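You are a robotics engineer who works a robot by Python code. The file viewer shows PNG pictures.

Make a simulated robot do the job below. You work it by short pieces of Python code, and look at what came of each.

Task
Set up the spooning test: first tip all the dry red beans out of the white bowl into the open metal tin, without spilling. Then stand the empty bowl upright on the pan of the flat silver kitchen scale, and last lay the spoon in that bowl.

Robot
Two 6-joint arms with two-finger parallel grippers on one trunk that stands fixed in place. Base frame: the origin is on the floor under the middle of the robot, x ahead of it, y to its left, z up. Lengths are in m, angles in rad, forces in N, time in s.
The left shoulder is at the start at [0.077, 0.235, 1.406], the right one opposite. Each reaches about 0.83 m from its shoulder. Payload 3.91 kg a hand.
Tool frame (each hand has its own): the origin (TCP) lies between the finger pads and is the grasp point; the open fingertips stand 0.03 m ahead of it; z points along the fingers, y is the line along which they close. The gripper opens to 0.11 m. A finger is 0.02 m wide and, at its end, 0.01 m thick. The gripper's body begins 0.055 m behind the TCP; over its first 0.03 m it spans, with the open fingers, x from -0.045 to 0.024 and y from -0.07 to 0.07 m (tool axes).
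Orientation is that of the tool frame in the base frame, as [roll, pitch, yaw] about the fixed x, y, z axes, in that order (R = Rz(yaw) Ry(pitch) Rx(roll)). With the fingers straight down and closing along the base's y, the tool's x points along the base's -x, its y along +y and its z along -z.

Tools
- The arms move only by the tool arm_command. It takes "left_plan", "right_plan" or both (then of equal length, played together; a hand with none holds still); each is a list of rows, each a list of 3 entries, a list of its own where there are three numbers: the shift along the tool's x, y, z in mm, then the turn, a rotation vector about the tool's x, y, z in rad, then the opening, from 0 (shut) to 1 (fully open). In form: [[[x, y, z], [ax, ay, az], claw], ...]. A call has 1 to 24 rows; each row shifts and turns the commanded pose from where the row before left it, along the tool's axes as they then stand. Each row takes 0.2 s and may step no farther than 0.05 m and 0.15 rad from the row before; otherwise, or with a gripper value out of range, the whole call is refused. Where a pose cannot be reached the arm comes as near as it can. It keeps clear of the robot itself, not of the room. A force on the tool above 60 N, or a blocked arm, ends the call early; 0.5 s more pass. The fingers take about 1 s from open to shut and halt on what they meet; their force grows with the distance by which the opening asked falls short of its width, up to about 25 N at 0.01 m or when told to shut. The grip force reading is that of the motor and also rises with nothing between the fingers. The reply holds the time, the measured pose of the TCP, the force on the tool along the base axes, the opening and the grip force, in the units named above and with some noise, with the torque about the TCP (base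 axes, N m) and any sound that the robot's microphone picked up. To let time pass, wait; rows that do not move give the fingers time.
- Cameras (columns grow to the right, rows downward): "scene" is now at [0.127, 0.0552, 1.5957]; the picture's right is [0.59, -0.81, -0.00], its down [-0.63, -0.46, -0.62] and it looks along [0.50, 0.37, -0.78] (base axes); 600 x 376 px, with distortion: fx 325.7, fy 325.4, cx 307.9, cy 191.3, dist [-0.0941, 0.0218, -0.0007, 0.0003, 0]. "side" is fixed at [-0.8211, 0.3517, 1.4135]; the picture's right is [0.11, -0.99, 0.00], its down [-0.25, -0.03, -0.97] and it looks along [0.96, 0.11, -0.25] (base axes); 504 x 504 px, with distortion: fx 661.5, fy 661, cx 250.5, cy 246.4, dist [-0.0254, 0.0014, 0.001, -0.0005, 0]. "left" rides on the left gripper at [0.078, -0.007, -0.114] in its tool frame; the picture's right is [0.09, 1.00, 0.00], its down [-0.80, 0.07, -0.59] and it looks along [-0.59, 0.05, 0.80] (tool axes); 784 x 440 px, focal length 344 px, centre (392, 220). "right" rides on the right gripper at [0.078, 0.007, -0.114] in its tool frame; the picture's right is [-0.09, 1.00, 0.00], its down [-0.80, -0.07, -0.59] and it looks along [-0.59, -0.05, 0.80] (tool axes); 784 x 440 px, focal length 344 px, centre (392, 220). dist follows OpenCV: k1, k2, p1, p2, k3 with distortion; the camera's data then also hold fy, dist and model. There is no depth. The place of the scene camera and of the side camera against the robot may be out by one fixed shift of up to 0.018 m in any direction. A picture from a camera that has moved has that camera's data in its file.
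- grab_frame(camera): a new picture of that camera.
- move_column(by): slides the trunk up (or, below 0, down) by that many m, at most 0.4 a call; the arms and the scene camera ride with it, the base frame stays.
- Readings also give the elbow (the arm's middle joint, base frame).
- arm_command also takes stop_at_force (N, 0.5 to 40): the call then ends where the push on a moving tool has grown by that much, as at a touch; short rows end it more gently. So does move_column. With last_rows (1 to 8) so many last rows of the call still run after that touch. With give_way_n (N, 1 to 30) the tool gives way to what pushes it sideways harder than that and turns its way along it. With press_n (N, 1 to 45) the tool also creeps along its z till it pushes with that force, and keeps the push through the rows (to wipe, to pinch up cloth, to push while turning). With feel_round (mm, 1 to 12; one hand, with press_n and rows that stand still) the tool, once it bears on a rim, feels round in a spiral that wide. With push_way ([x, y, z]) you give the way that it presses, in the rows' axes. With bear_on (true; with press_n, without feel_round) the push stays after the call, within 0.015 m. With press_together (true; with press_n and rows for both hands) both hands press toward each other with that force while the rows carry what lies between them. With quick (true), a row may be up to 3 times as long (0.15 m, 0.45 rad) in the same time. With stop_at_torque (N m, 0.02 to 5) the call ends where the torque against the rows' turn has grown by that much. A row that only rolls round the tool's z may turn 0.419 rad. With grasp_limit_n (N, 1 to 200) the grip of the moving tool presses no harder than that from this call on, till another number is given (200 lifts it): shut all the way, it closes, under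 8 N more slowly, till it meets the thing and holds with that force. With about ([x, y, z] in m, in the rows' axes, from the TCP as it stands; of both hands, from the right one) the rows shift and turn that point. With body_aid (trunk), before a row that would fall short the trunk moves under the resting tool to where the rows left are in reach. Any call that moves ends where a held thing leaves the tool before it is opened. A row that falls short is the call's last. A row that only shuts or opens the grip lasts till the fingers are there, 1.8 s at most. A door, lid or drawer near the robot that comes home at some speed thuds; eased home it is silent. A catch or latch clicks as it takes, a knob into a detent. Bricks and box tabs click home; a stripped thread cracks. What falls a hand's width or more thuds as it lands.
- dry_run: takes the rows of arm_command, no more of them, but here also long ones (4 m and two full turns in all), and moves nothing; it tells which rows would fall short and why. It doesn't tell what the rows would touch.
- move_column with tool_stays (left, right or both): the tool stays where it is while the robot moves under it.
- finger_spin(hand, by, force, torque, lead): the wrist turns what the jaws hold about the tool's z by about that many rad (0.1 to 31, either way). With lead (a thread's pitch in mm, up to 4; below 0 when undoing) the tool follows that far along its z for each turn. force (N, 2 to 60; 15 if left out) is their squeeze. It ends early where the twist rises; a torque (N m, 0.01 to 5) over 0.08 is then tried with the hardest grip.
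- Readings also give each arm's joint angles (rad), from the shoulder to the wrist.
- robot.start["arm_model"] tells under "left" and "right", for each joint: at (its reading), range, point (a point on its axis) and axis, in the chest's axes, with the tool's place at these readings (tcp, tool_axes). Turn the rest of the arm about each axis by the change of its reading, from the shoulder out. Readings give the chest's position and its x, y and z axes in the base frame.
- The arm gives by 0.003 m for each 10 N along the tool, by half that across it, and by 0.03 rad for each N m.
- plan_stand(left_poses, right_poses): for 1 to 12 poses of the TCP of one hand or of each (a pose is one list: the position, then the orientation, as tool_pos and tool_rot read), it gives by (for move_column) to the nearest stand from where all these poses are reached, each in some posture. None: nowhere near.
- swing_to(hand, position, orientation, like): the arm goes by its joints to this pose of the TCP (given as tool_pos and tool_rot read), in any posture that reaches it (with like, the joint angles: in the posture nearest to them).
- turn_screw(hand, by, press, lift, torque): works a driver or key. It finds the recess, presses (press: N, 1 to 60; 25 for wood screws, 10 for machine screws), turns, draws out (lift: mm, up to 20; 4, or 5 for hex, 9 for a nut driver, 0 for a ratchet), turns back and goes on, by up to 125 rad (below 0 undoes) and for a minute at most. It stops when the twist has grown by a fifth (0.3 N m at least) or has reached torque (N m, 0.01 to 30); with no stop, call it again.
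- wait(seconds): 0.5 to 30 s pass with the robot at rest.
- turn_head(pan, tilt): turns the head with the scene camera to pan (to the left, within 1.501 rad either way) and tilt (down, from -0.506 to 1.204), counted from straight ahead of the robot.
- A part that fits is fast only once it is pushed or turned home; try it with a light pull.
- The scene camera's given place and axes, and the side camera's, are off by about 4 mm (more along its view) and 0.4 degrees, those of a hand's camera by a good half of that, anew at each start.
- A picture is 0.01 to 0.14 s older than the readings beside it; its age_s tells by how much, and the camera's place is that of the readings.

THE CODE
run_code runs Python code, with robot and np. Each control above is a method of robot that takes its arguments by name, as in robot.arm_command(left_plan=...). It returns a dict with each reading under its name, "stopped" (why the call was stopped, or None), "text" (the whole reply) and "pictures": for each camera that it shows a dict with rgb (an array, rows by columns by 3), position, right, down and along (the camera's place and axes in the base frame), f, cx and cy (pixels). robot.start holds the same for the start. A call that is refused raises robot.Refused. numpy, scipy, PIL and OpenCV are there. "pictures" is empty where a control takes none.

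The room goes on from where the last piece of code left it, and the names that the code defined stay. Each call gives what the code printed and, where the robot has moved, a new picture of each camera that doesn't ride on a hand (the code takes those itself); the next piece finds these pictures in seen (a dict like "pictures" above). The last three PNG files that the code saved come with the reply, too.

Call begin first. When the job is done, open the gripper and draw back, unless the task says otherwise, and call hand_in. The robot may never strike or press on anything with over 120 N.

Request:
begin()

```text
The code runs in /workdir/runs/start0.
time_s: 0.0
left_tool_pos: [0.278, 0.7871, 1.1134]
left_tool_rot: [-3.141, -0.004, 3.141]
left_ft_force: [0.5, 0.1, -0.7]
left_wrist_torque: [0.0, 0.0, 0.0]
left_width: 0.1103
left_grip_force: 0.1
left_joint angles: [-0.192, 1.464, 0.0, 0.918, 1.604, -1.36, -0.714]
left_elbow: [0.073, 0.5842, 1.3646]
right_tool_pos: [0.6408, -0.2335, 1.1174]
right_tool_rot: [-3.141, 0.0, 3.141]
right_ft_force: [0.8, 0.7, 0.2]
right_wrist_torque: [-0.02, 0.0, -0.01]
right_width: 0.1102
right_grip_force: 0.1
right_joint angles: [0.853, 0.202, 0.0, 1.19, 0.244, -2.019, 0.145]
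right_elbow: [0.3713, -0.2723, 1.1999]
trunk travel left (down, up): [-0.901, 0.039]
chest position: [0.0052, 0.0041, 1.4064]
chest axes: [[1.0, 0.0, -0.0036], [0.0, 1.0, -0.0023], [0.0036, 0.0023, 1.0]]
head pan, tilt: [0.628, 0.894]
at 0 s; pictures: scene, side
```

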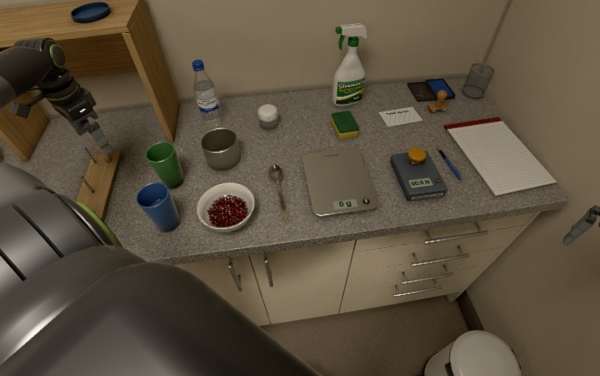

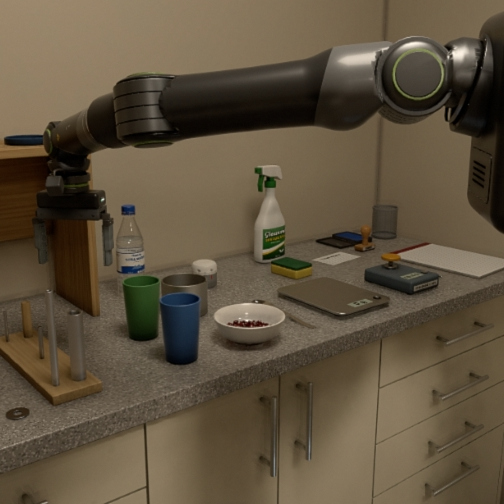

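```python
import cv2, json
from PIL import Image
print(robot.start.keys())
print(json.dumps(robot.start['arm_model'], default=str))
for k,p in robot.start['pictures'].items():
    print(k, {kk:(vv if kk!='rgb' else vv.shape) for kk,vv in p.items()})
def save(img,name,s=1,box=None):
    if box is not None: img=img[box[1]:box[3],box[0]:box[2]]
    im=cv2.resize(np.ascontiguousarray(img),None,fx=s,fy=s,interpolation=cv2.INTER_CUBIC)
    Image.fromarray(im).save(name)
P=robot.start['pictures']
save(P['scene']['rgb'],'a.png',4,(120,90,400,260))
save(P['side']['rgb'],'b.png',4,(100,220,420,400))
r=robot.grab_frame(camera='left'); print(r.keys()); save(r['pictures']['left']['rgb'],'c.png',1.5)
print({kk:(vv if kk!='rgb' else vv.shape) for kk,vv in r['pictures']['left'].items()})
```

```text
dict_keys(['stopped', 'text', 'time_s', 'left_tool_pos', 'left_tool_rot', 'left_ft_force', 'left_wrist_torque', 'left_width', 'left_grip_force', 'left_joint angles', 'left_elbow', 'right_tool_pos', 'right_tool_rot', 'right_ft_force', 'right_wrist_torque', 'right_width', 'right_grip_force', 'right_joint angles', 'right_elbow', 'trunk travel left (down, up)', 'chest position', 'chest axes', 'head pan, tilt', 'pictures', 'arm_model'])
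{"left": {"at": [-0.19286, 1.46468, 0.0, 0.91787, 1.60413, -1.35944, -0.71401], "range": [[-1.15192, 2.96706], [-0.40143, 2.56563], [0.0, 0.0], [0.03491, 2.51327], [-2.86234, 2.86234], [-2.00713, 2.00713], [-3.00197, 3.00197]], "point": [[0.0749, 0.1618, 0.0008], [0.0716, 0.2317, 0.0013], [0.0646, 0.336, -0.009], [0.068, 0.5802, -0.0365], [0.1237, 0.6549, -0.0548], [0.2696, 0.7813, -0.095], [0.2698, 0.7816, -0.15]], "axis": [[0.0009, -0.9683, -0.2496], [0.9821, 0.0478, -0.182], [0.0, 0.0, 0.0], [-0.1761, -0.1079, -0.9784], [-0.7398, -0.6412, 0.2039], [0.6549, -0.7557, -0.0005], [-0.0042, -0.0043, 1.0]], "slides": [false, false, false, false, false, false, false], "tcp": [0.2704, 0.7822, -0.285], "tool_axes": [[-1.0, 0.0, -0.0042], [0.0, 1.0, 0.0043], [0.0042, 0.0043, -1.0]]}, "right": {"at": [0.85277, 0.20246, 0.0, 1.19031, 0.24435, -2.01952, 0.14504], "range": [[-1.15192, 2.96706], [-0.40143, 2.56563], [0.0, 0.0], [0.03491, 2.51327], [-2.86234, 2.86234], [-2.00713, 2.00713], [-3.00197, 3.00197]], "point": [[0.0749, -0.1682, 0.0001], [0.088, -0.2368, 0.0057], [0.1672, -0.2489, -0.0621], [0.3652, -0.2734, -0.2057], [0.4568, -0.2649, -0.1823], [0.632, -0.2395, -0.0955], [0.6324, -0.2393, -0.1505]], "axis": [[-0.0009, -0.9695, 0.2452], [-0.6552, -0.1847, -0.7325], [0.0, 0.0, 0.0], [0.035, -0.976, 0.2147], [0.8886, 0.1287, 0.4403], [0.1446, -0.9895, -0.0025], [0.0067, 0.0035, -1.0]], "slides": [false, false, false, false, false, false, false], "tcp": [0.6333, -0.2389, -0.2855], "tool_axes": [[-1.0, -0.0001, -0.0067], [-0.0001, 1.0, 0.0035], [0.0067, 0.0035, -1.0]]}}
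scene {'position': array([0.127 , 0.0552, 1.5957]), 'right': array([ 5.871e-01, -8.095e-01, -3.000e-04]), 'down': array([-0.6332, -0.4591, -0.6231]), 'along': array([ 0.5043,  0.366 , -0.7821]), 'f': 325.7, 'cx': 307.9, 'cy': 191.3, 'fy': 325.4, 'dist': array([-0.0941,  0.0218, -0.0007,  0.0003,  0.    ]), 'model': 'radial', 'age_s': 0.025, 'rgb': (376, 600, 3)}
right {'position': array([ 0.5633, -0.2275,  1.2307]), 'right': array([ 8.770e-02,  9.961e-01, -7.000e-04]), 'down': array([ 0.8011, -0.07  ,  0.5944]), 'along': array([ 0.592 , -0.0527, -0.8041]), 'f': 343.5, 'cx': 392.0, 'cy': 220.0, 'age_s': 0.036, 'rgb': (440, 784, 3)}
left {'position': array([0.2019, 0.78  , 1.2299]), 'right': array([-0.0874,  0.9962,  0.0015]), 'down': array([0.8026, 0.0695, 0.5923]), 'along': array([ 0.59  ,  0.053 , -0.8057]), 'f': 343.5, 'cx': 392.0, 'cy': 220.0, 'age_s': 0.053, 'rgb': (440, 784, 3)}
side {'position': array([-0.8211,  0.3517,  1.4135]), 'right': array([ 0.1141, -0.9935,  0.    ]), 'down': array([-0.2455, -0.0282, -0.969 ]), 'along': array([ 0.9627,  0.1105, -0.2471]), 'f': 661.5, 'cx': 250.5, 'cy': 246.4, 'fy': 661.0, 'dist': array([-0.0254,  0.0014,  0.001 , -0.0005,  0.    ]), 'model': 'radial', 'age_s': 0.051, 'rgb': (504, 504, 3)}
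dict_keys(['stopped', 'text', 'taken', 'pictures'])
{'position': array([0.2019, 0.78  , 1.2299]), 'right': array([-0.0874,  0.9962,  0.0015]), 'down': array([0.8026, 0.0695, 0.5923]), 'along': array([ 0.59  ,  0.053 , -0.8057]), 'f': 343.5, 'cx': 392.0, 'cy': 220.0, 'age_s': 0.053, 'rgb': (440, 784, 3)}
at 0 s; pictures: a.png, b.png, c.png
```

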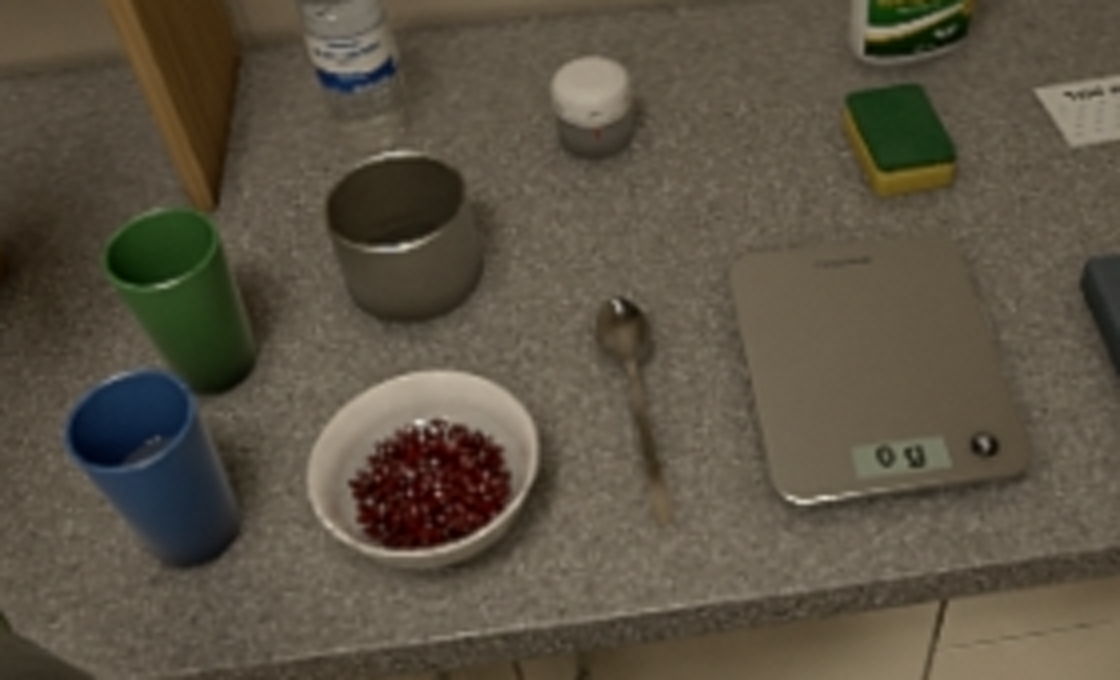

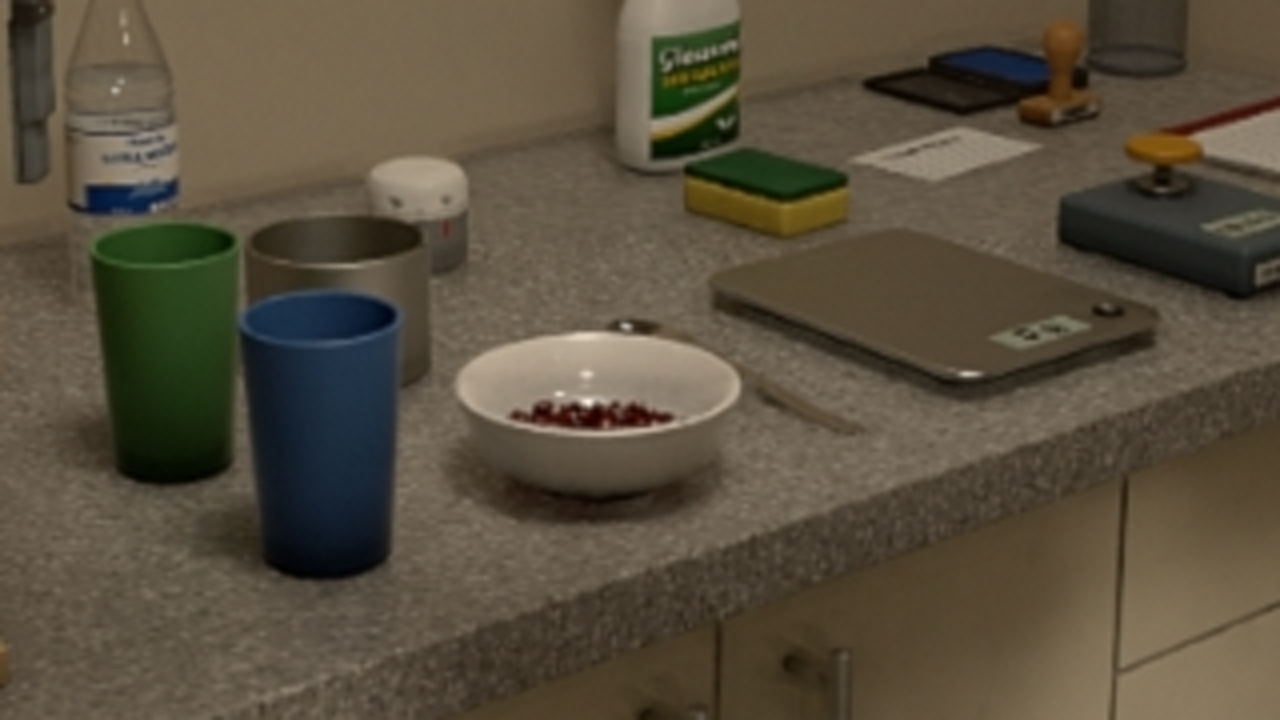

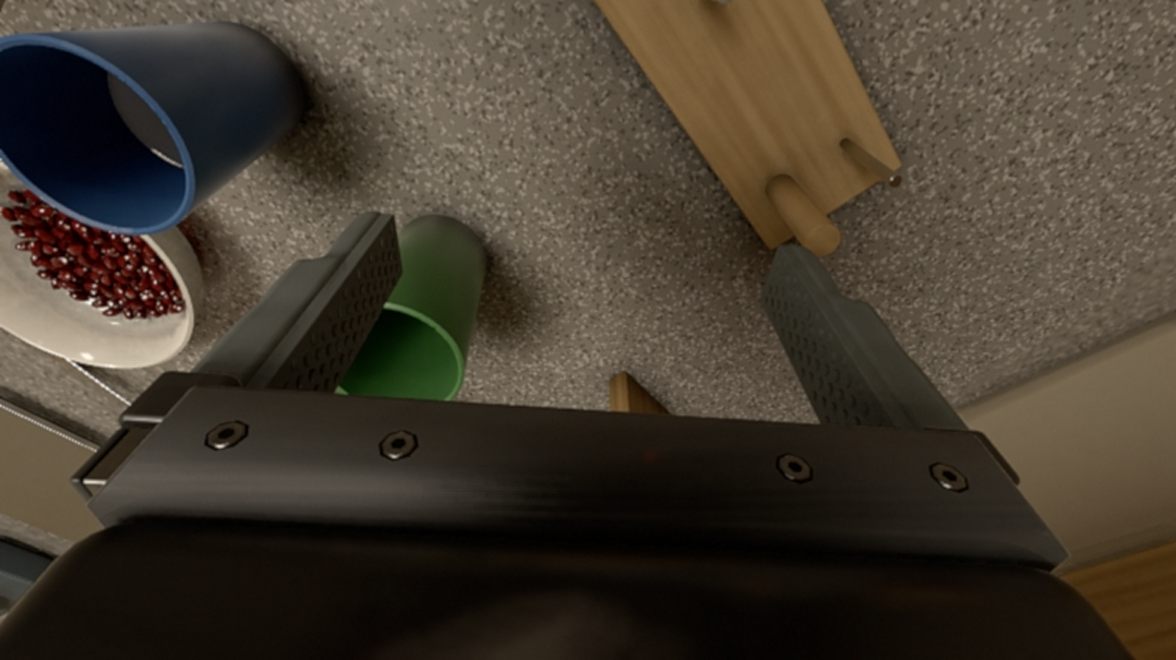

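```python
from scipy.spatial.transform import Rotation as Rot
from scipy.optimize import least_squares
np.set_printoptions(precision=4,suppress=True,linewidth=160)
def K_(c): return np.array([[c['f'],0,c['cx']],[0,c.get('fy',c['f']),c['cy']],[0,0,1.]])
def Rc_(c): return np.array([c['right'],c['down'],c['along']])
def ray(c,u,v):
    d=c.get('dist',np.zeros(5))
    p=cv2.undistortPoints(np.array([[[u,v]]],float),K_(c),np.array(d,float))[0,0]
    r=Rc_(c).T@np.array([p[0],p[1],1.]); return np.array(c['position']),r/np.linalg.norm(r)
def proj(c,X):
    X=np.atleast_2d(np.array(X,float)); Y=(X-c['position'])@Rc_(c).T
    p,_=cv2.projectPoints(Y,np.zeros(3),np.zeros(3),K_(c),np.array(c.get('dist',np.zeros(5)),float))
    return p[:,0,:]
def onz(c,u,v,z):
    o,d=ray(c,u,v); return o+d*(z-o[2])/d[2]
def tri(obs):
    A=np.zeros((3,3));b=np.zeros(3)
    for c,u,v in obs:
        o,d=ray(c,u,v);M=np.eye(3)-np.outer(d,d);A+=M;b+=M@o
    X=np.linalg.solve(A,b)
    return X,[np.round(proj(c,X)[0]-[u,v],1) for c,u,v in obs]
S0=P['scene'];D0=P['side'];L0=P['left']
sa=lambda u,v:(S0,120+(u+.5)/4-.5,90+(v+.5)/4-.5)
sb=lambda u,v:(D0,100+(u+.5)/4-.5,220+(v+.5)/4-.5)
sl=lambda u,v:(L0,(u+.5)/1.5-.5,(v+.5)/1.5-.5)
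print('bowl rim ctr',tri([sa(424,466),sb(598,382)]))
print('tin rim ctr',tri([sa(397,201),sb(337,240)]))
print('blue rim ctr',tri([sa(133,421),sb(321,317)]))
print('green rim ctr',tri([sa(163,248),sb(165,244)]))
print('spoon handle end',tri([sa(665,522),sb(855,430)]))
print('spoon bowl',tri([sa(622,328),sb(640,328)]))
print('scale btn',tri([sa(984,444),sb(1107,309)]))
print('scale disp',tri([sa(901,458),sb(1040,333)]))
print('scale corner',tri([sa(797,498),sb(965,376)]))
print('timer top',tri([sa(592,82),sb(418,172)]))
print('sponge',tri([sa(875,170),sb(783,200)]))
print('cab gap', tri([sa(943,603),sb(1126,480)]))
```

```text
bowl rim ctr (array([0.3825, 0.4893, 0.964 ]), [array([-1. , -1.4]), array([1.7, 1.3])])
tin rim ctr (array([0.5233, 0.6492, 0.9878]), [array([-0.6, -0.9]), array([1., 1.])])
blue rim ctr (array([0.2801, 0.6029, 1.0278]), [array([-0.9, -1.2]), array([1.4, 1.3])])
green rim ctr (array([0.3793, 0.7027, 1.0279]), [array([-0.8, -1. ]), array([1.1, 1.2])])
spoon handle end (array([0.4595, 0.3665, 0.9161]), [array([-0.6, -0.8]), array([1.1, 0.7])])
spoon bowl (array([0.5621, 0.4863, 0.9296]), [array([-1. , -1.5]), array([1.8, 1.4])])
scale btn (array([0.6156, 0.2296, 0.9349]), [array([-0.4, -0.6]), array([0.8, 0.4])])
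scale disp (array([0.5773, 0.2681, 0.932 ]), [array([-0.6, -0.7]), array([1. , 0.5])])
scale corner (array([0.5179, 0.3083, 0.9258]), [array([-1. , -1.4]), array([1.8, 1. ])])
timer top (array([0.7185, 0.6407, 0.9714]), [array([-0.6, -0.9]), array([1., 1.])])
sponge (array([0.7869, 0.4213, 0.9429]), [array([-0.2, -0.3]), array([0.3, 0.2])])
cab gap (array([0.5466, 0.2138, 0.8576]), [array([-2.2, -2.6]), array([3.9, 1.6])])
at 0 s; pictures: none, as the robot has not moved
```

```python
for n,(u,v) in dict(shelf_fb=(172,142),shelf_bb=(180,102),bottle=(213,120),edgeL=(150,260),edgeR=(566,199),wallL=(130,107),wallR=(400,80),spray=(348,100),
   sc1=(303,153),sc2=(358,148),sc3=(377,208),sc4=(316,216)).items():
    print(n,onz(S0,u,v,0.91))
print('shelf top front',tri([(S0,127,32),(D0,84,149)]))
print('shelf bot front',tri([(S0,172,142),(D0,98,316)]))
print('bottle top',tri([(S0,198,63),(D0,128,206)]))
print('spray top',tri([(S0,352,27),(D0,268,167)]))
def R_(rpy): return Rot.from_euler('xyz',rpy).as_matrix()
def rpy_(R): return Rot.from_matrix(R).as_euler('xyz')
last=dict(robot.start)
def pose(h='left'): return np.array(last[h+'_tool_pos']),R_(last[h+'_tool_rot'])
def upd(r):
    for k,v in r.items():
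        if k not in('pictures',): last[k]=v
    return r
def show(r,h='left'):
    print('t',r.get('time_s'),'stop',r['stopped'],'pos',r.get(h+'_tool_pos'),'rot',r.get(h+'_tool_rot'),'F',r.get(h+'_ft_force'),'T',r.get(h+'_wrist_torque'),'w',r.get(h+'_width'),'g',r.get(h+'_grip_force'),'q',r.get(h+'_joint angles'))
def rows_between(p0,R0,p1,R1,claw,dmax=0.03,amax=0.1,n=None):
    rv=Rot.from_matrix(R0.T@R1).as_rotvec()
    if n is None: n=max(1,int(np.ceil(max(np.linalg.norm(p1-p0)/dmax,np.linalg.norm(rv)/amax))))
    rows=[];R=R0.copy()
    for i in range(n):
        rows.append([(R.T@(p1-p0)/n*1000).tolist(),(rv/n).tolist(),claw]); R=R@Rot.from_rotvec(rv/n).as_matrix()
    return rows
def rows_path(p0,R0,poses,claw):
    rows=[]
    for p,R in poses:
        rows.append([(R0.T@(p-p0)*1000).tolist(),Rot.from_matrix(R0.T@R).as_rotvec().tolist(),claw]);p0,R0=p,R
    return rows
def cam(c='left'):
    return robot.grab_frame(camera=c)['pictures'][c]
p0,R0=pose()
# test: hand above bowl
Rd=np.diag([-1.,1,-1])
def Rz(a): return Rot.from_euler('z',a).as_matrix()
Rt=Rz(np.radians(45))@Rd
r=robot.dry_run(left_plan=rows_between(p0,R0,p0+[0,0,.08],R0,1,n=1)+rows_between(p0+[0,0,.08],R0,np.array([.40,.50,1.19]),Rt,1,n=6))
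print(r)
```

```text
shelf_fb [0.4792 0.8359 0.91  ]
shelf_bb [0.6307 0.9803 0.91  ]
bottle [0.6291 0.8078 0.91  ]
edgeL [0.1826 0.5557 0.91  ]
edgeR [ 0.969  -0.2234  0.91  ]
wallL [0.5082 1.1103 0.91  ]
wallR [1.2109 0.4104 0.91  ]
spray [0.9829 0.5027 0.91  ]
sc1 [0.6786 0.4735 0.91  ]
sc2 [0.7936 0.3518 0.91  ]
sc3 [0.6295 0.1982 0.91  ]
sc4 [0.5162 0.3123 0.91  ]
shelf top front (array([0.48  , 0.8382, 1.2675]), [array([-2. , -3.1]), array([1.8, 3.3])])
shelf bot front (array([0.477 , 0.8314, 0.915 ]), [array([-0.2, -0.2]), array([0.3, 0.3])])
bottle top (array([0.6225, 0.797 , 1.127 ]), [array([-0.7, -1.2]), array([0.9, 1.3])])
spray top (array([0.9633, 0.5069, 1.177 ]), [array([-0.5, -1. ]), array([0.7, 0.8])])
{'stopped': None, 'text': "left hand would fall short: row 2, 3, 4, 5, 6, 7 (row 2: the arm can't take that pose from this posture; short by 0.018 m and 0.035 rad; another posture of the arm reaches the last pose; with body_aid the robot looks for a place from which the rows are in reach)", 'left hand would fall short': "row 2, 3, 4, 5, 6, 7 (row 2: the arm can't take that pose from this posture; short by 0.018 m and 0.035 rad; another posture of the arm reaches the last pose; with body_aid the robot looks for a place from which the rows are in reach)", 'pictures': {}}
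at 0 s; pictures: scene, side
```

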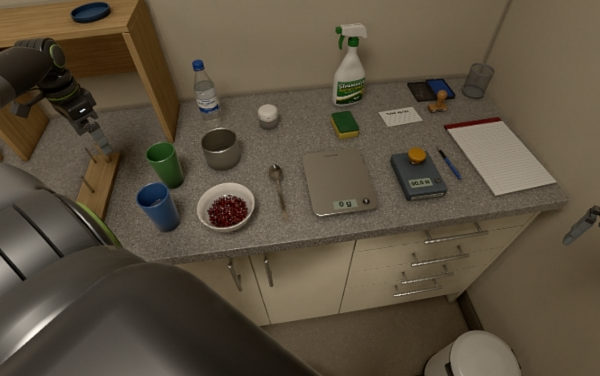

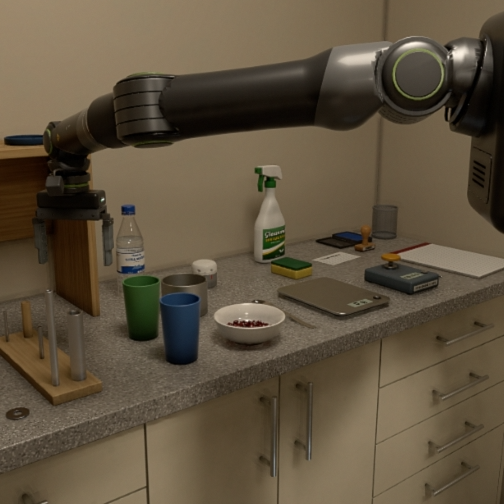

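```python
AM=robot.start['arm_model']['left']
q_at=np.array(AM['at']);AX=np.array(AM['axis']);PT=np.array(AM['point']);RG=np.array(AM['range'])
J=[0,1,3,4,5,6]
def chest(): return np.array(last['chest position']),np.array(last['chest axes']).T
def fk(q,dz=0,allp=False):
    R=np.eye(3);t=np.zeros(3);pts=[]
    for j in range(7):
        pts.append(R@PT[j]+t)
        if j==2: continue
        a=AX[j]/np.linalg.norm(AX[j]);Rj=Rot.from_rotvec(a*(q[j]-q_at[j])).as_matrix()
        t=t+R@(PT[j]-Rj@PT[j]);R=R@Rj
    cp,cR=chest();cp=cp+[0,0,dz]
    p=cp+cR@(R@np.array(AM['tcp'])+t);Rt=cR@R@np.array(AM['tool_axes']).T
    if allp: return p,Rt,np.array([cp+cR@x for x in pts])
    return p,Rt
def ik(p,R,q0,dz=0):
    def f(x):
        q=np.zeros(7);q[J]=x;pp,RR=fk(q,dz)
        return np.r_[pp-p,0.3*Rot.from_matrix(R.T@RR).as_rotvec()]
    x0=np.clip(np.array(q0)[J],RG[J,0]+1e-3,RG[J,1]-1e-3)
    s=least_squares(f,x0,bounds=(RG[J,0],RG[J,1]),max_nfev=60)
    q=np.zeros(7);q[J]=s.x
    return q,np.linalg.norm(s.fun)
def ik_all(p,R,dz=0,n=25):
    out=[];rng=np.random.default_rng(0)
    for i in range(n):
        q,e=ik(p,R,RG[:,0]+rng.random(7)*(RG[:,1]-RG[:,0]),dz)
        if e<2e-3 and not any(np.abs(q-o).max()<0.05 for o in out): out.append(q)
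    return out
print(fk(last['left_joint angles']),pose())
e_=np.array([0.710,-0.704,0]);n_=np.array([0.704,0.710,0]);z_=np.array([0,0,1.])
for dz in (0,-0.1,-0.2):
  for zz in (1.19,1.1):
    print(dz,zz)
    for q in ik_all(np.array([.40,.50,zz]),Rt,dz,12): print(q, fk(q,dz,True)[2][3])
```

```text
(array([0.2748, 0.7854, 1.1184]), array([[-1.    ,  0.0002,  0.001 ],
       [ 0.0002,  1.    ,  0.001 ],
       [-0.001 ,  0.001 , -1.    ]])) (array([0.278 , 0.7871, 1.1134]), array([[-1.    ,  0.0006, -0.004 ],
       [ 0.0006,  1.    , -0.0006],
       [ 0.004 , -0.0006, -1.    ]]))
0 1.19
[ 0.1328  1.3324  0.      1.8744 -1.7584  1.7638 -2.0223] [0.124  0.5749 1.3281]
0 1.1
[ 0.0643  1.1026  0.      1.8068 -2.0139  1.7374 -2.1268] [0.116  0.5478 1.2504]
[ 0.0642  1.1026  0.      1.8071  1.1277 -1.7373  1.0149] [0.116  0.5478 1.2504]
-0.1 1.19
[ 0.2855  1.524   0.      1.8594 -1.5251  1.8458 -1.9836] [0.133  0.5829 1.3004]
[-0.3372  2.2097  0.      1.8258 -1.0064  1.098  -2.2157] [0.1372 0.5201 1.5026]
-0.1 1.1
[ 0.1431  1.3568  0.      1.8771 -1.731   1.7665 -2.0151] [0.1247 0.5767 1.2368]
-0.2 1.19
[-0.0995  2.2425  0.      1.7171 -0.9142  1.3841 -2.2645] [0.1125 0.5105 1.4219]
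-0.2 1.1
[ 0.3098  1.5327  0.      1.8529 -1.5097  1.8657 -1.9819] [0.1348 0.5827 1.2046]
[-0.3016  2.2013  0.      1.82   -1.0073  1.137  -2.2134] [0.1327 0.5213 1.4023]
at 0 s; pictures: none, as the robot has not moved
```

```python
def Raxis(a,ang): return Rot.from_rotvec(np.array(a,float)/np.linalg.norm(a)*ang).as_matrix()
def goto(p1,R1,claw,h='left',dmax=0.03,amax=0.1,dry=False,**kw):
    p0,R0=pose(h); rows=rows_between(p0,R0,np.array(p1,float),R1,claw,dmax,amax)
    if dry or len(rows)<=24:
        d=robot.dry_run(**{h+'_plan':rows if len(rows)<=24 else rows_between(p0,R0,np.array(p1,float),R1,claw,n=24)})
        if dry or 'short' in d['text'] and 'would fall short' in d['text']:
            print('DRY:',d['text']); return None
    for i in range(0,len(rows),24):
        r=upd(robot.arm_command(**{h+'_plan':rows[i:i+24]},**kw))
        if r['stopped']: break
    show(r,h); return r
Rt=Raxis(e_,np.radians(8))@Rz(np.radians(45))@Rd
print(Rt)
goto([.39,.50,1.125],Rt,1,dry=True)
```

```text
[[-0.7003 -0.7071  0.098 ]
 [-0.7002  0.7071  0.0988]
 [-0.1392  0.0006 -0.9903]]
DRY: every row is in reach
at 0 s; pictures: scene, side
```

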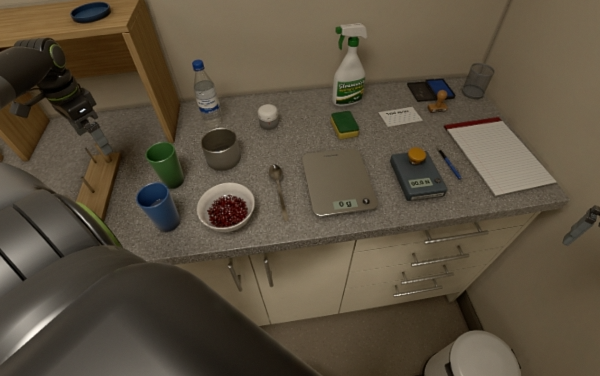

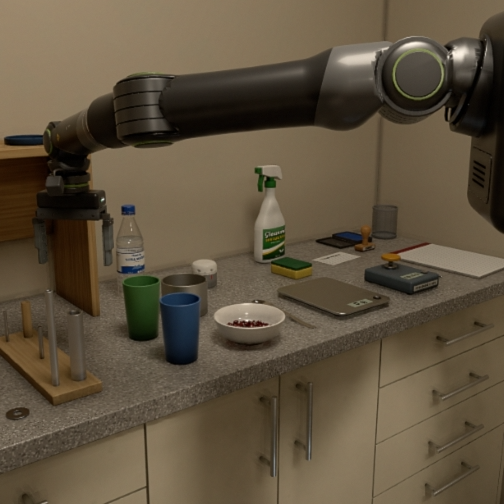

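```python
r=goto([.39,.50,1.125],Rt,1)
L1=cam();save(L1['rgb'],'c.png',1.5)
print(L1['position'])
```

```text
t 3.4 stop None pos [0.3894, 0.4955, 1.1266] rot [3.139, 0.141, -2.354] F [0.0, 0.1, -0.7] T [0.01, 0.04, 0.01] w 0.1103 g 0.1 q [-0.044, 1.262, 0.0, 1.993, 1.136, -1.602, 1.173]
[0.3295 0.4268 1.2282]
at 3 s; pictures: scene, side, c.png
```

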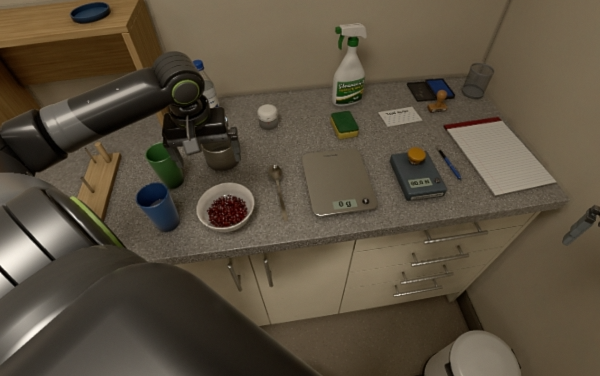

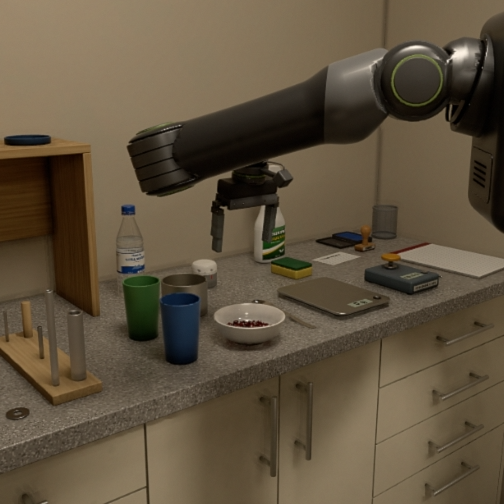

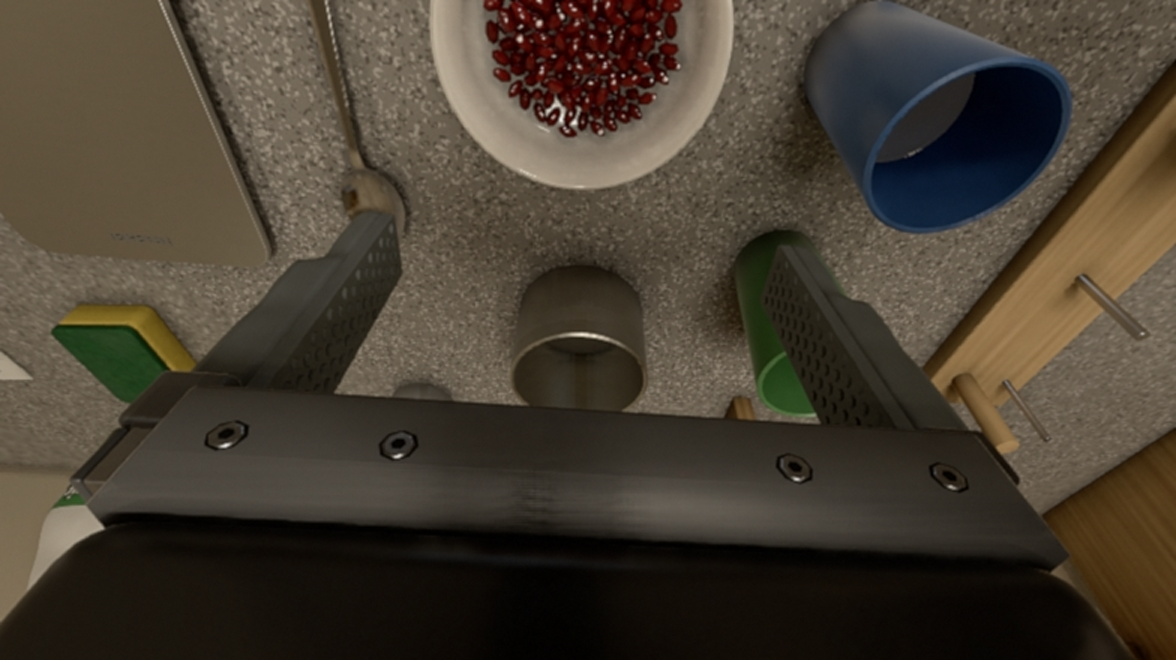

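```python
R2=Raxis(e_,np.radians(-5))@Rz(np.radians(45))@Rd
r=goto([.335,.445,1.09],R2,1)
if r: L2=cam();save(L2['rgb'],'a.png',1.5)
R3=Raxis(e_,np.radians(-10))@Rz(np.radians(45))@Rd
r=goto([.47,.585,1.09],R3,1)
if r: L3=cam();save(L3['rgb'],'b.png',1.5)
r=goto([.50,.385,1.09],R3,1)
if r: L4=cam();save(L4['rgb'],'c.png',1.5)
```

```text
t 4.5 stop None pos [0.3333, 0.446, 1.0898] rot [-3.14, -0.089, -2.36] F [0.5, -0.4, -0.2] T [0.01, 0.0, -0.01] w 0.1103 g 0.0 q [-0.138, 1.176, 0.0, 2.066, 1.244, -1.662, 1.21]
t 6.8 stop None pos [0.4732, 0.5878, 1.0917] rot [-3.136, -0.176, -2.354] F [-0.3, -0.3, -0.4] T [0.03, 0.01, -0.02] w 0.1103 g 0.0 q [0.44, 0.99, 0.0, 1.124, 0.997, -1.88, 0.545]
DRY: left hand would fall short: row 5, 6, 7 (row 5: joint 5 at its end (1 is at the shoulder); short by 0.021 m and 0.0 rad; no clear posture reaches the last pose from here; it does with the tool turned by [-0.175, -0.175, 0.052] rad about the base axes; with body_aid the robot looks for a place from which the rows are in reach)
at 7 s; pictures: scene, side, a.png, b.png
```

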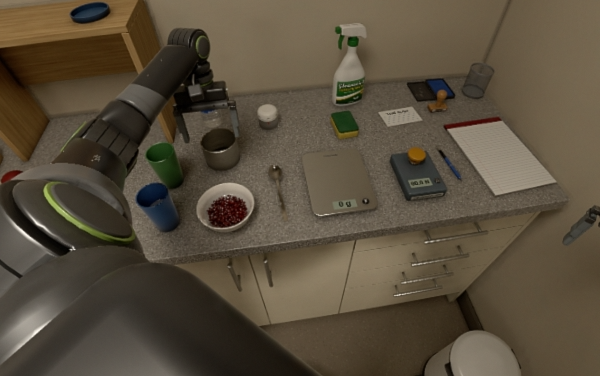

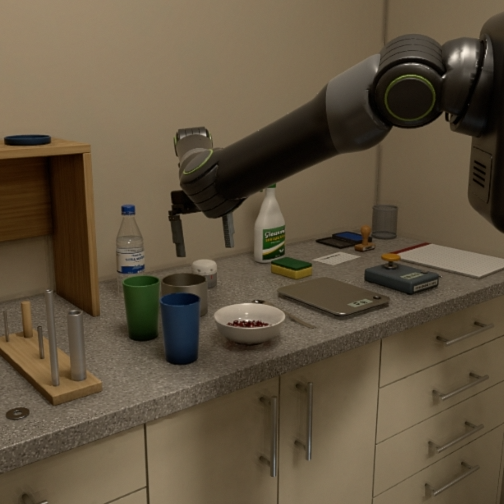

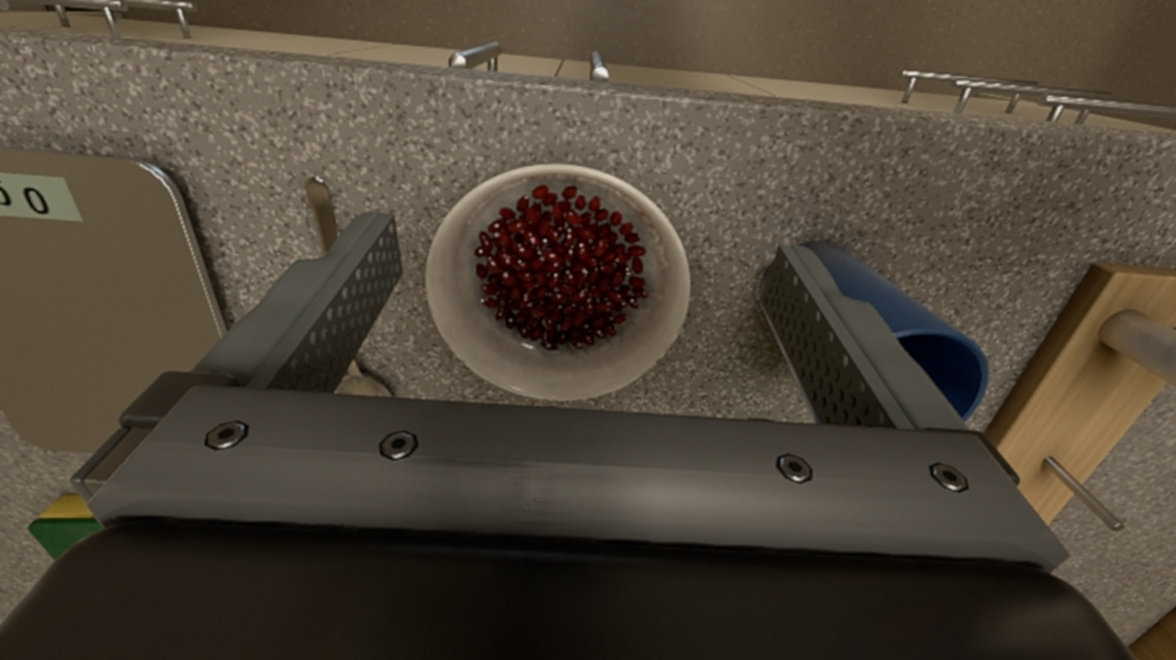

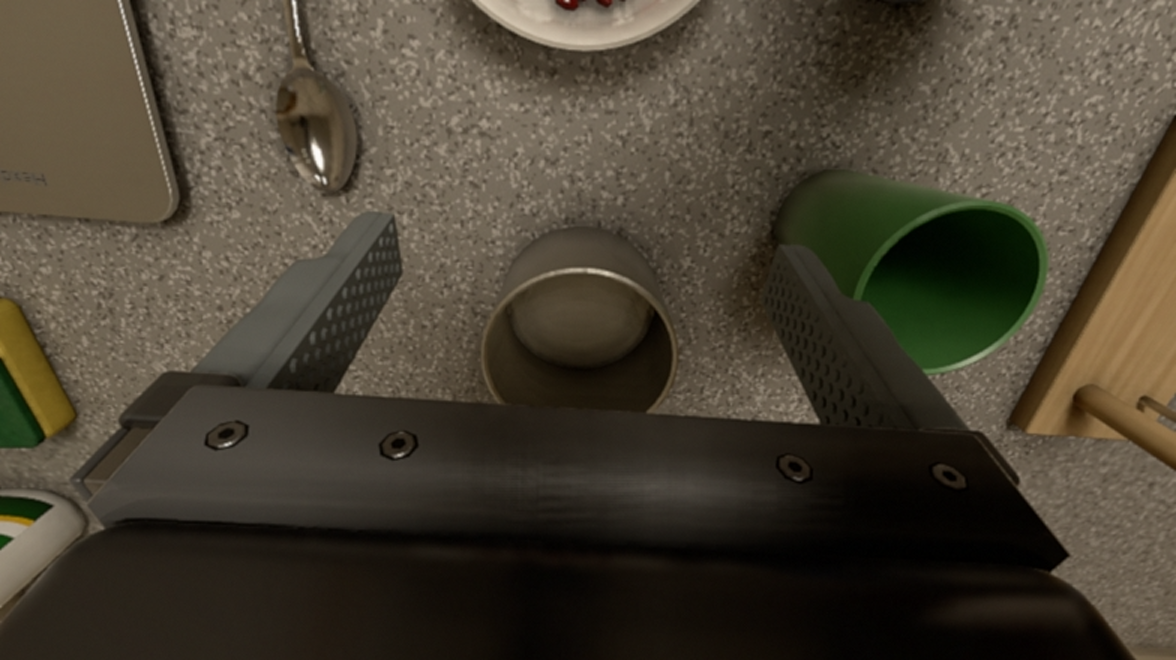

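```python
def f15(pts): return [((u+.5)/1.5-.5,(v+.5)/1.5-.5) for u,v in pts]
def fitcirc(obs,x0):
    def f(x):
        out=[]
        for c,pts in obs:
            for u,v in pts:
                X=onz(c,u,v,x[2]);out.append(np.hypot(*(X[:2]-x[:2]))-x[3])
        return out
    s=least_squares(f,x0);return s.x,np.std(s.fun)
def circ(c,r,n=90,R=np.eye(3)):
    a=np.linspace(0,2*np.pi,n);return np.array(c)+(np.c_[np.cos(a),np.sin(a),0*a]*r)@R.T
def edgepts(c,x,sign=-1,rng=0.008,keep=None):
    g=cv2.GaussianBlur(cv2.cvtColor(c['rgb'],cv2.COLOR_RGB2GRAY).astype(np.float32),(0,0),0.7);out=[]
    for a in np.linspace(0,2*np.pi,90,endpoint=False):
        rr=x[3]+np.linspace(-rng,rng,65)
        uv=proj(c,np.c_[x[0]+rr*np.cos(a),x[1]+rr*np.sin(a),0*rr+x[2]])
        if uv[:,0].min()<2 or uv[:,0].max()>g.shape[1]-3 or uv[:,1].min()<2 or uv[:,1].max()>(keep or g.shape[0]-3): continue
        pr=cv2.remap(g,uv[:,0].astype(np.float32)[None],uv[:,1].astype(np.float32)[None],cv2.INTER_LINEAR)[0]
        i=np.argmax(sign*np.gradient(pr)); out.append(tuple(uv[i]))
    return out
xb,sd=fitcirc([(L1,f15([(431,20),(445,95),(500,163),(580,188),(660,165),(715,105),(733,30)])),(L2,f15([(427,285),(450,212),(557,164),(640,192),(690,285),(650,365),(560,401),(470,367)])),(L3,f15([(472,0),(520,35),(585,51),(650,37),(700,0)]))],[.38,.49,.96,.07]);print(xb,sd)
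for it in range(2):
    obs=[(c,edgepts(c,xb,rng=0.003,keep=268)) for c in (L1,L2,L3)]
    xb,sd=fitcirc(obs,xb);print('bowl',xb,sd)
xt,sd=fitcirc([(L1,f15([(512,375),(530,345),(580,332),(630,348),(648,380),(630,407),(524,402)])),(L3,f15([(482,350),(500,302),(540,275),(580,268),(640,285),(668,320),(677,358),(665,395),(500,403)]))],[.52,.65,.99,.05]);print('tin',xt,sd)
sift=cv2.SIFT_create()
def matchtri(A,B):
    m=np.zeros((440,784),np.uint8);m[:250]=255
    ka,da=sift.detectAndCompute(cv2.cvtColor(A['rgb'],cv2.COLOR_RGB2GRAY),m);kb,db=sift.detectAndCompute(cv2.cvtColor(B['rgb'],cv2.COLOR_RGB2GRAY),m)
    out=[]
    for a,b in cv2.BFMatcher().knnMatch(da,db,k=2):
        if a.distance<.75*b.distance:
            X,e=tri([(A,*ka[a.queryIdx].pt),(B,*kb[a.trainIdx].pt)])
            if np.abs(e).max()<2.5 and .85<X[2]<1.05: out.append(np.r_[X,np.abs(e).max()])
    return np.array(out)
for A,B in((L1,L2),(L1,L3),(L2,L3)):
    M=matchtri(A,B)
    if len(M): print(len(M),np.percentile(M[:,2],[10,25,50,75,90]),np.median(M[:,3]))
def draw(c,curves,s=1,box=None):
    img=c['rgb'];b=box or (0,0,img.shape[1],img.shape[0])
    im=cv2.resize(np.ascontiguousarray(img[b[1]:b[3],b[0]:b[2]]),None,fx=s,fy=s,interpolation=cv2.INTER_CUBIC)
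    for X in curves:
        for u,v in proj(c,X):
            if abs(u)<5000 and abs(v)<5000: cv2.circle(im,(int(round((u-b[0]+.5)*s-.5)),int(round((v-b[1]+.5)*s-.5))),1,(0,255,255),-1)
    return im
cur=[circ(xb[:3],xb[3]),circ(xt[:3],xt[3])]
Image.fromarray(draw(seen['side'],cur,7,(150,255,300,360))).save('a.png')
Image.fromarray(draw(seen['scene'],cur,7,(170,115,310,245))).save('b.png')
```

```text
[0.3845 0.484  0.9658 0.0695] 0.0010501896247743035
bowl [0.384  0.4836 0.9674 0.0694] 0.0011564315039113012
bowl [0.384  0.4836 0.9674 0.0694] 0.001146804002322643
tin [0.5228 0.6436 0.986  0.0501] 0.0005864616160465943
39 [0.9267 0.9273 0.9296 0.9312 0.9336] 1.3
115 [0.9122 0.9126 0.9132 0.9137 0.9142] 0.4
2 [0.9181 0.9182 0.9182 0.9182 0.9182] 0.7
at 7 s; pictures: a.png, b.png
```

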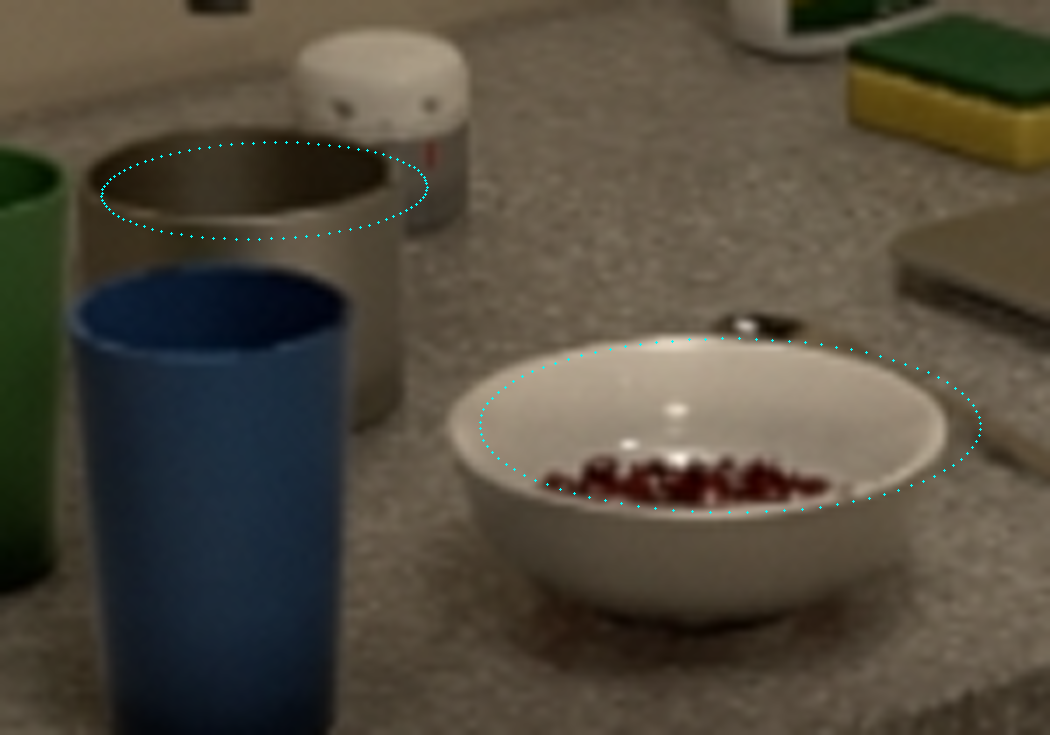

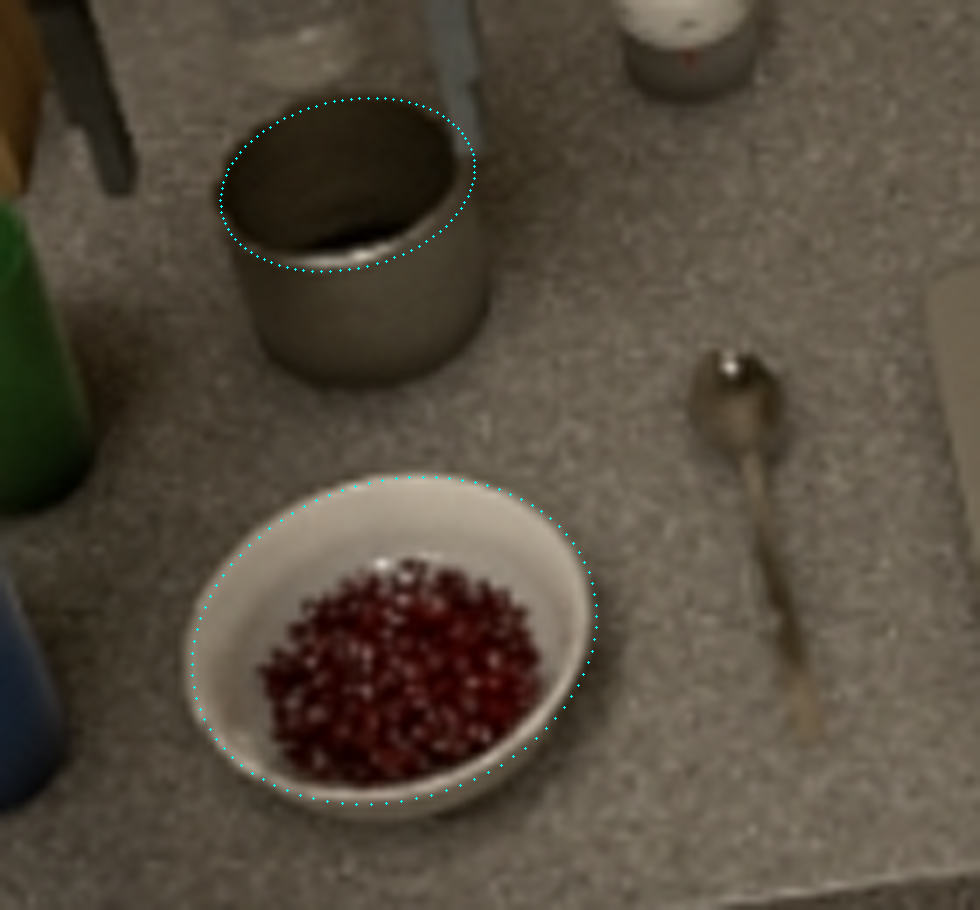

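```python
def scam(c='left',t=0.6):
    r=upd(robot.wait(seconds=t)); return cam(c)
V=[]
V.append(scam())
R4=Raxis(e_,np.radians(-3))@Rz(np.radians(45))@Rd
for p in ([.50,.60,1.09],[.42,.52,1.09],[.36,.46,1.09],[.41,.41,1.07],[.47,.40,1.06]):
    r=goto(p,R4,1)
    if r: V.append(scam())
for i in range(len(V)):
  for j in range(i+1,len(V)):
    M=matchtri(V[i],V[j])
    if len(M)>10: print(i,j,len(M),np.percentile(M[:,2],[10,50,90]),np.median(M[:,3]))
save(V[1]['rgb'],'a.png',1.5);save(V[3]['rgb'],'b.png',1.5);save(V[-1]['rgb'],'c.png',1.5)
```

```text
t 8.3 stop None pos [0.499, 0.6013, 1.0918] rot [-3.142, -0.057, -2.354] F [0.2, -0.2, 0.8] T [-0.01, 0.02, -0.01] w 0.1103 g 0.0 q [0.482, 0.967, 0.0, 1.089, 0.894, -1.787, 0.515]
t 10.2 stop None pos [0.4186, 0.5178, 1.0882] rot [3.139, -0.039, -2.364] F [-0.2, 0.0, 0.2] T [-0.05, 0.01, 0.0] w 0.1103 g 0.2 q [0.126, 1.063, 0.0, 1.677, 1.108, -1.766, 0.909]
t 11.9 stop None pos [0.361, 0.4601, 1.0887] rot [3.137, -0.053, -2.354] F [0.4, 0.1, 0.9] T [-0.01, 0.01, 0.01] w 0.1103 g 0.0 q [-0.049, 1.115, 0.0, 1.986, 1.176, -1.726, 1.155]
t 13.7 stop None pos [0.4087, 0.4107, 1.0707] rot [-3.136, -0.056, -2.356] F [0.8, 0.2, 0.8] T [0.01, -0.04, 0.02] w 0.1103 g 0.0 q [0.141, 0.801, 0.0, 1.925, 0.929, -1.965, 1.114]
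t 15.4 stop None pos [0.4716, 0.4004, 1.0594] rot [-3.14, -0.057, -2.354] F [0.1, 0.1, -0.2] T [0.02, 0.0, -0.04] w 0.1103 g 0.1 q [0.311, 0.651, 0.0, 1.716, 0.747, -2.009, 0.984]
0 1 604 [0.9301 0.934  0.9383] 0.2
0 2 244 [0.9144 0.9153 0.9166] 0.4
0 5 61 [0.9164 0.917  0.9179] 0.1
1 2 94 [0.9151 0.9164 0.9177] 0.4
1 5 16 [0.9167 0.9173 0.9178] 0.4
2 3 98 [0.9142 0.9151 0.9161] 0.3
2 4 42 [0.9122 0.9126 0.9133] 0.3
2 5 126 [0.9143 0.9153 0.9179] 0.3
3 4 538 [0.9066 0.9088 0.9111] 0.2
3 5 224 [0.9127 0.9138 0.9152] 0.1
4 5 300 [0.9161 0.9172 0.9184] 0.7
at 16 s; pictures: scene, side, a.png, b.png, c.png
```

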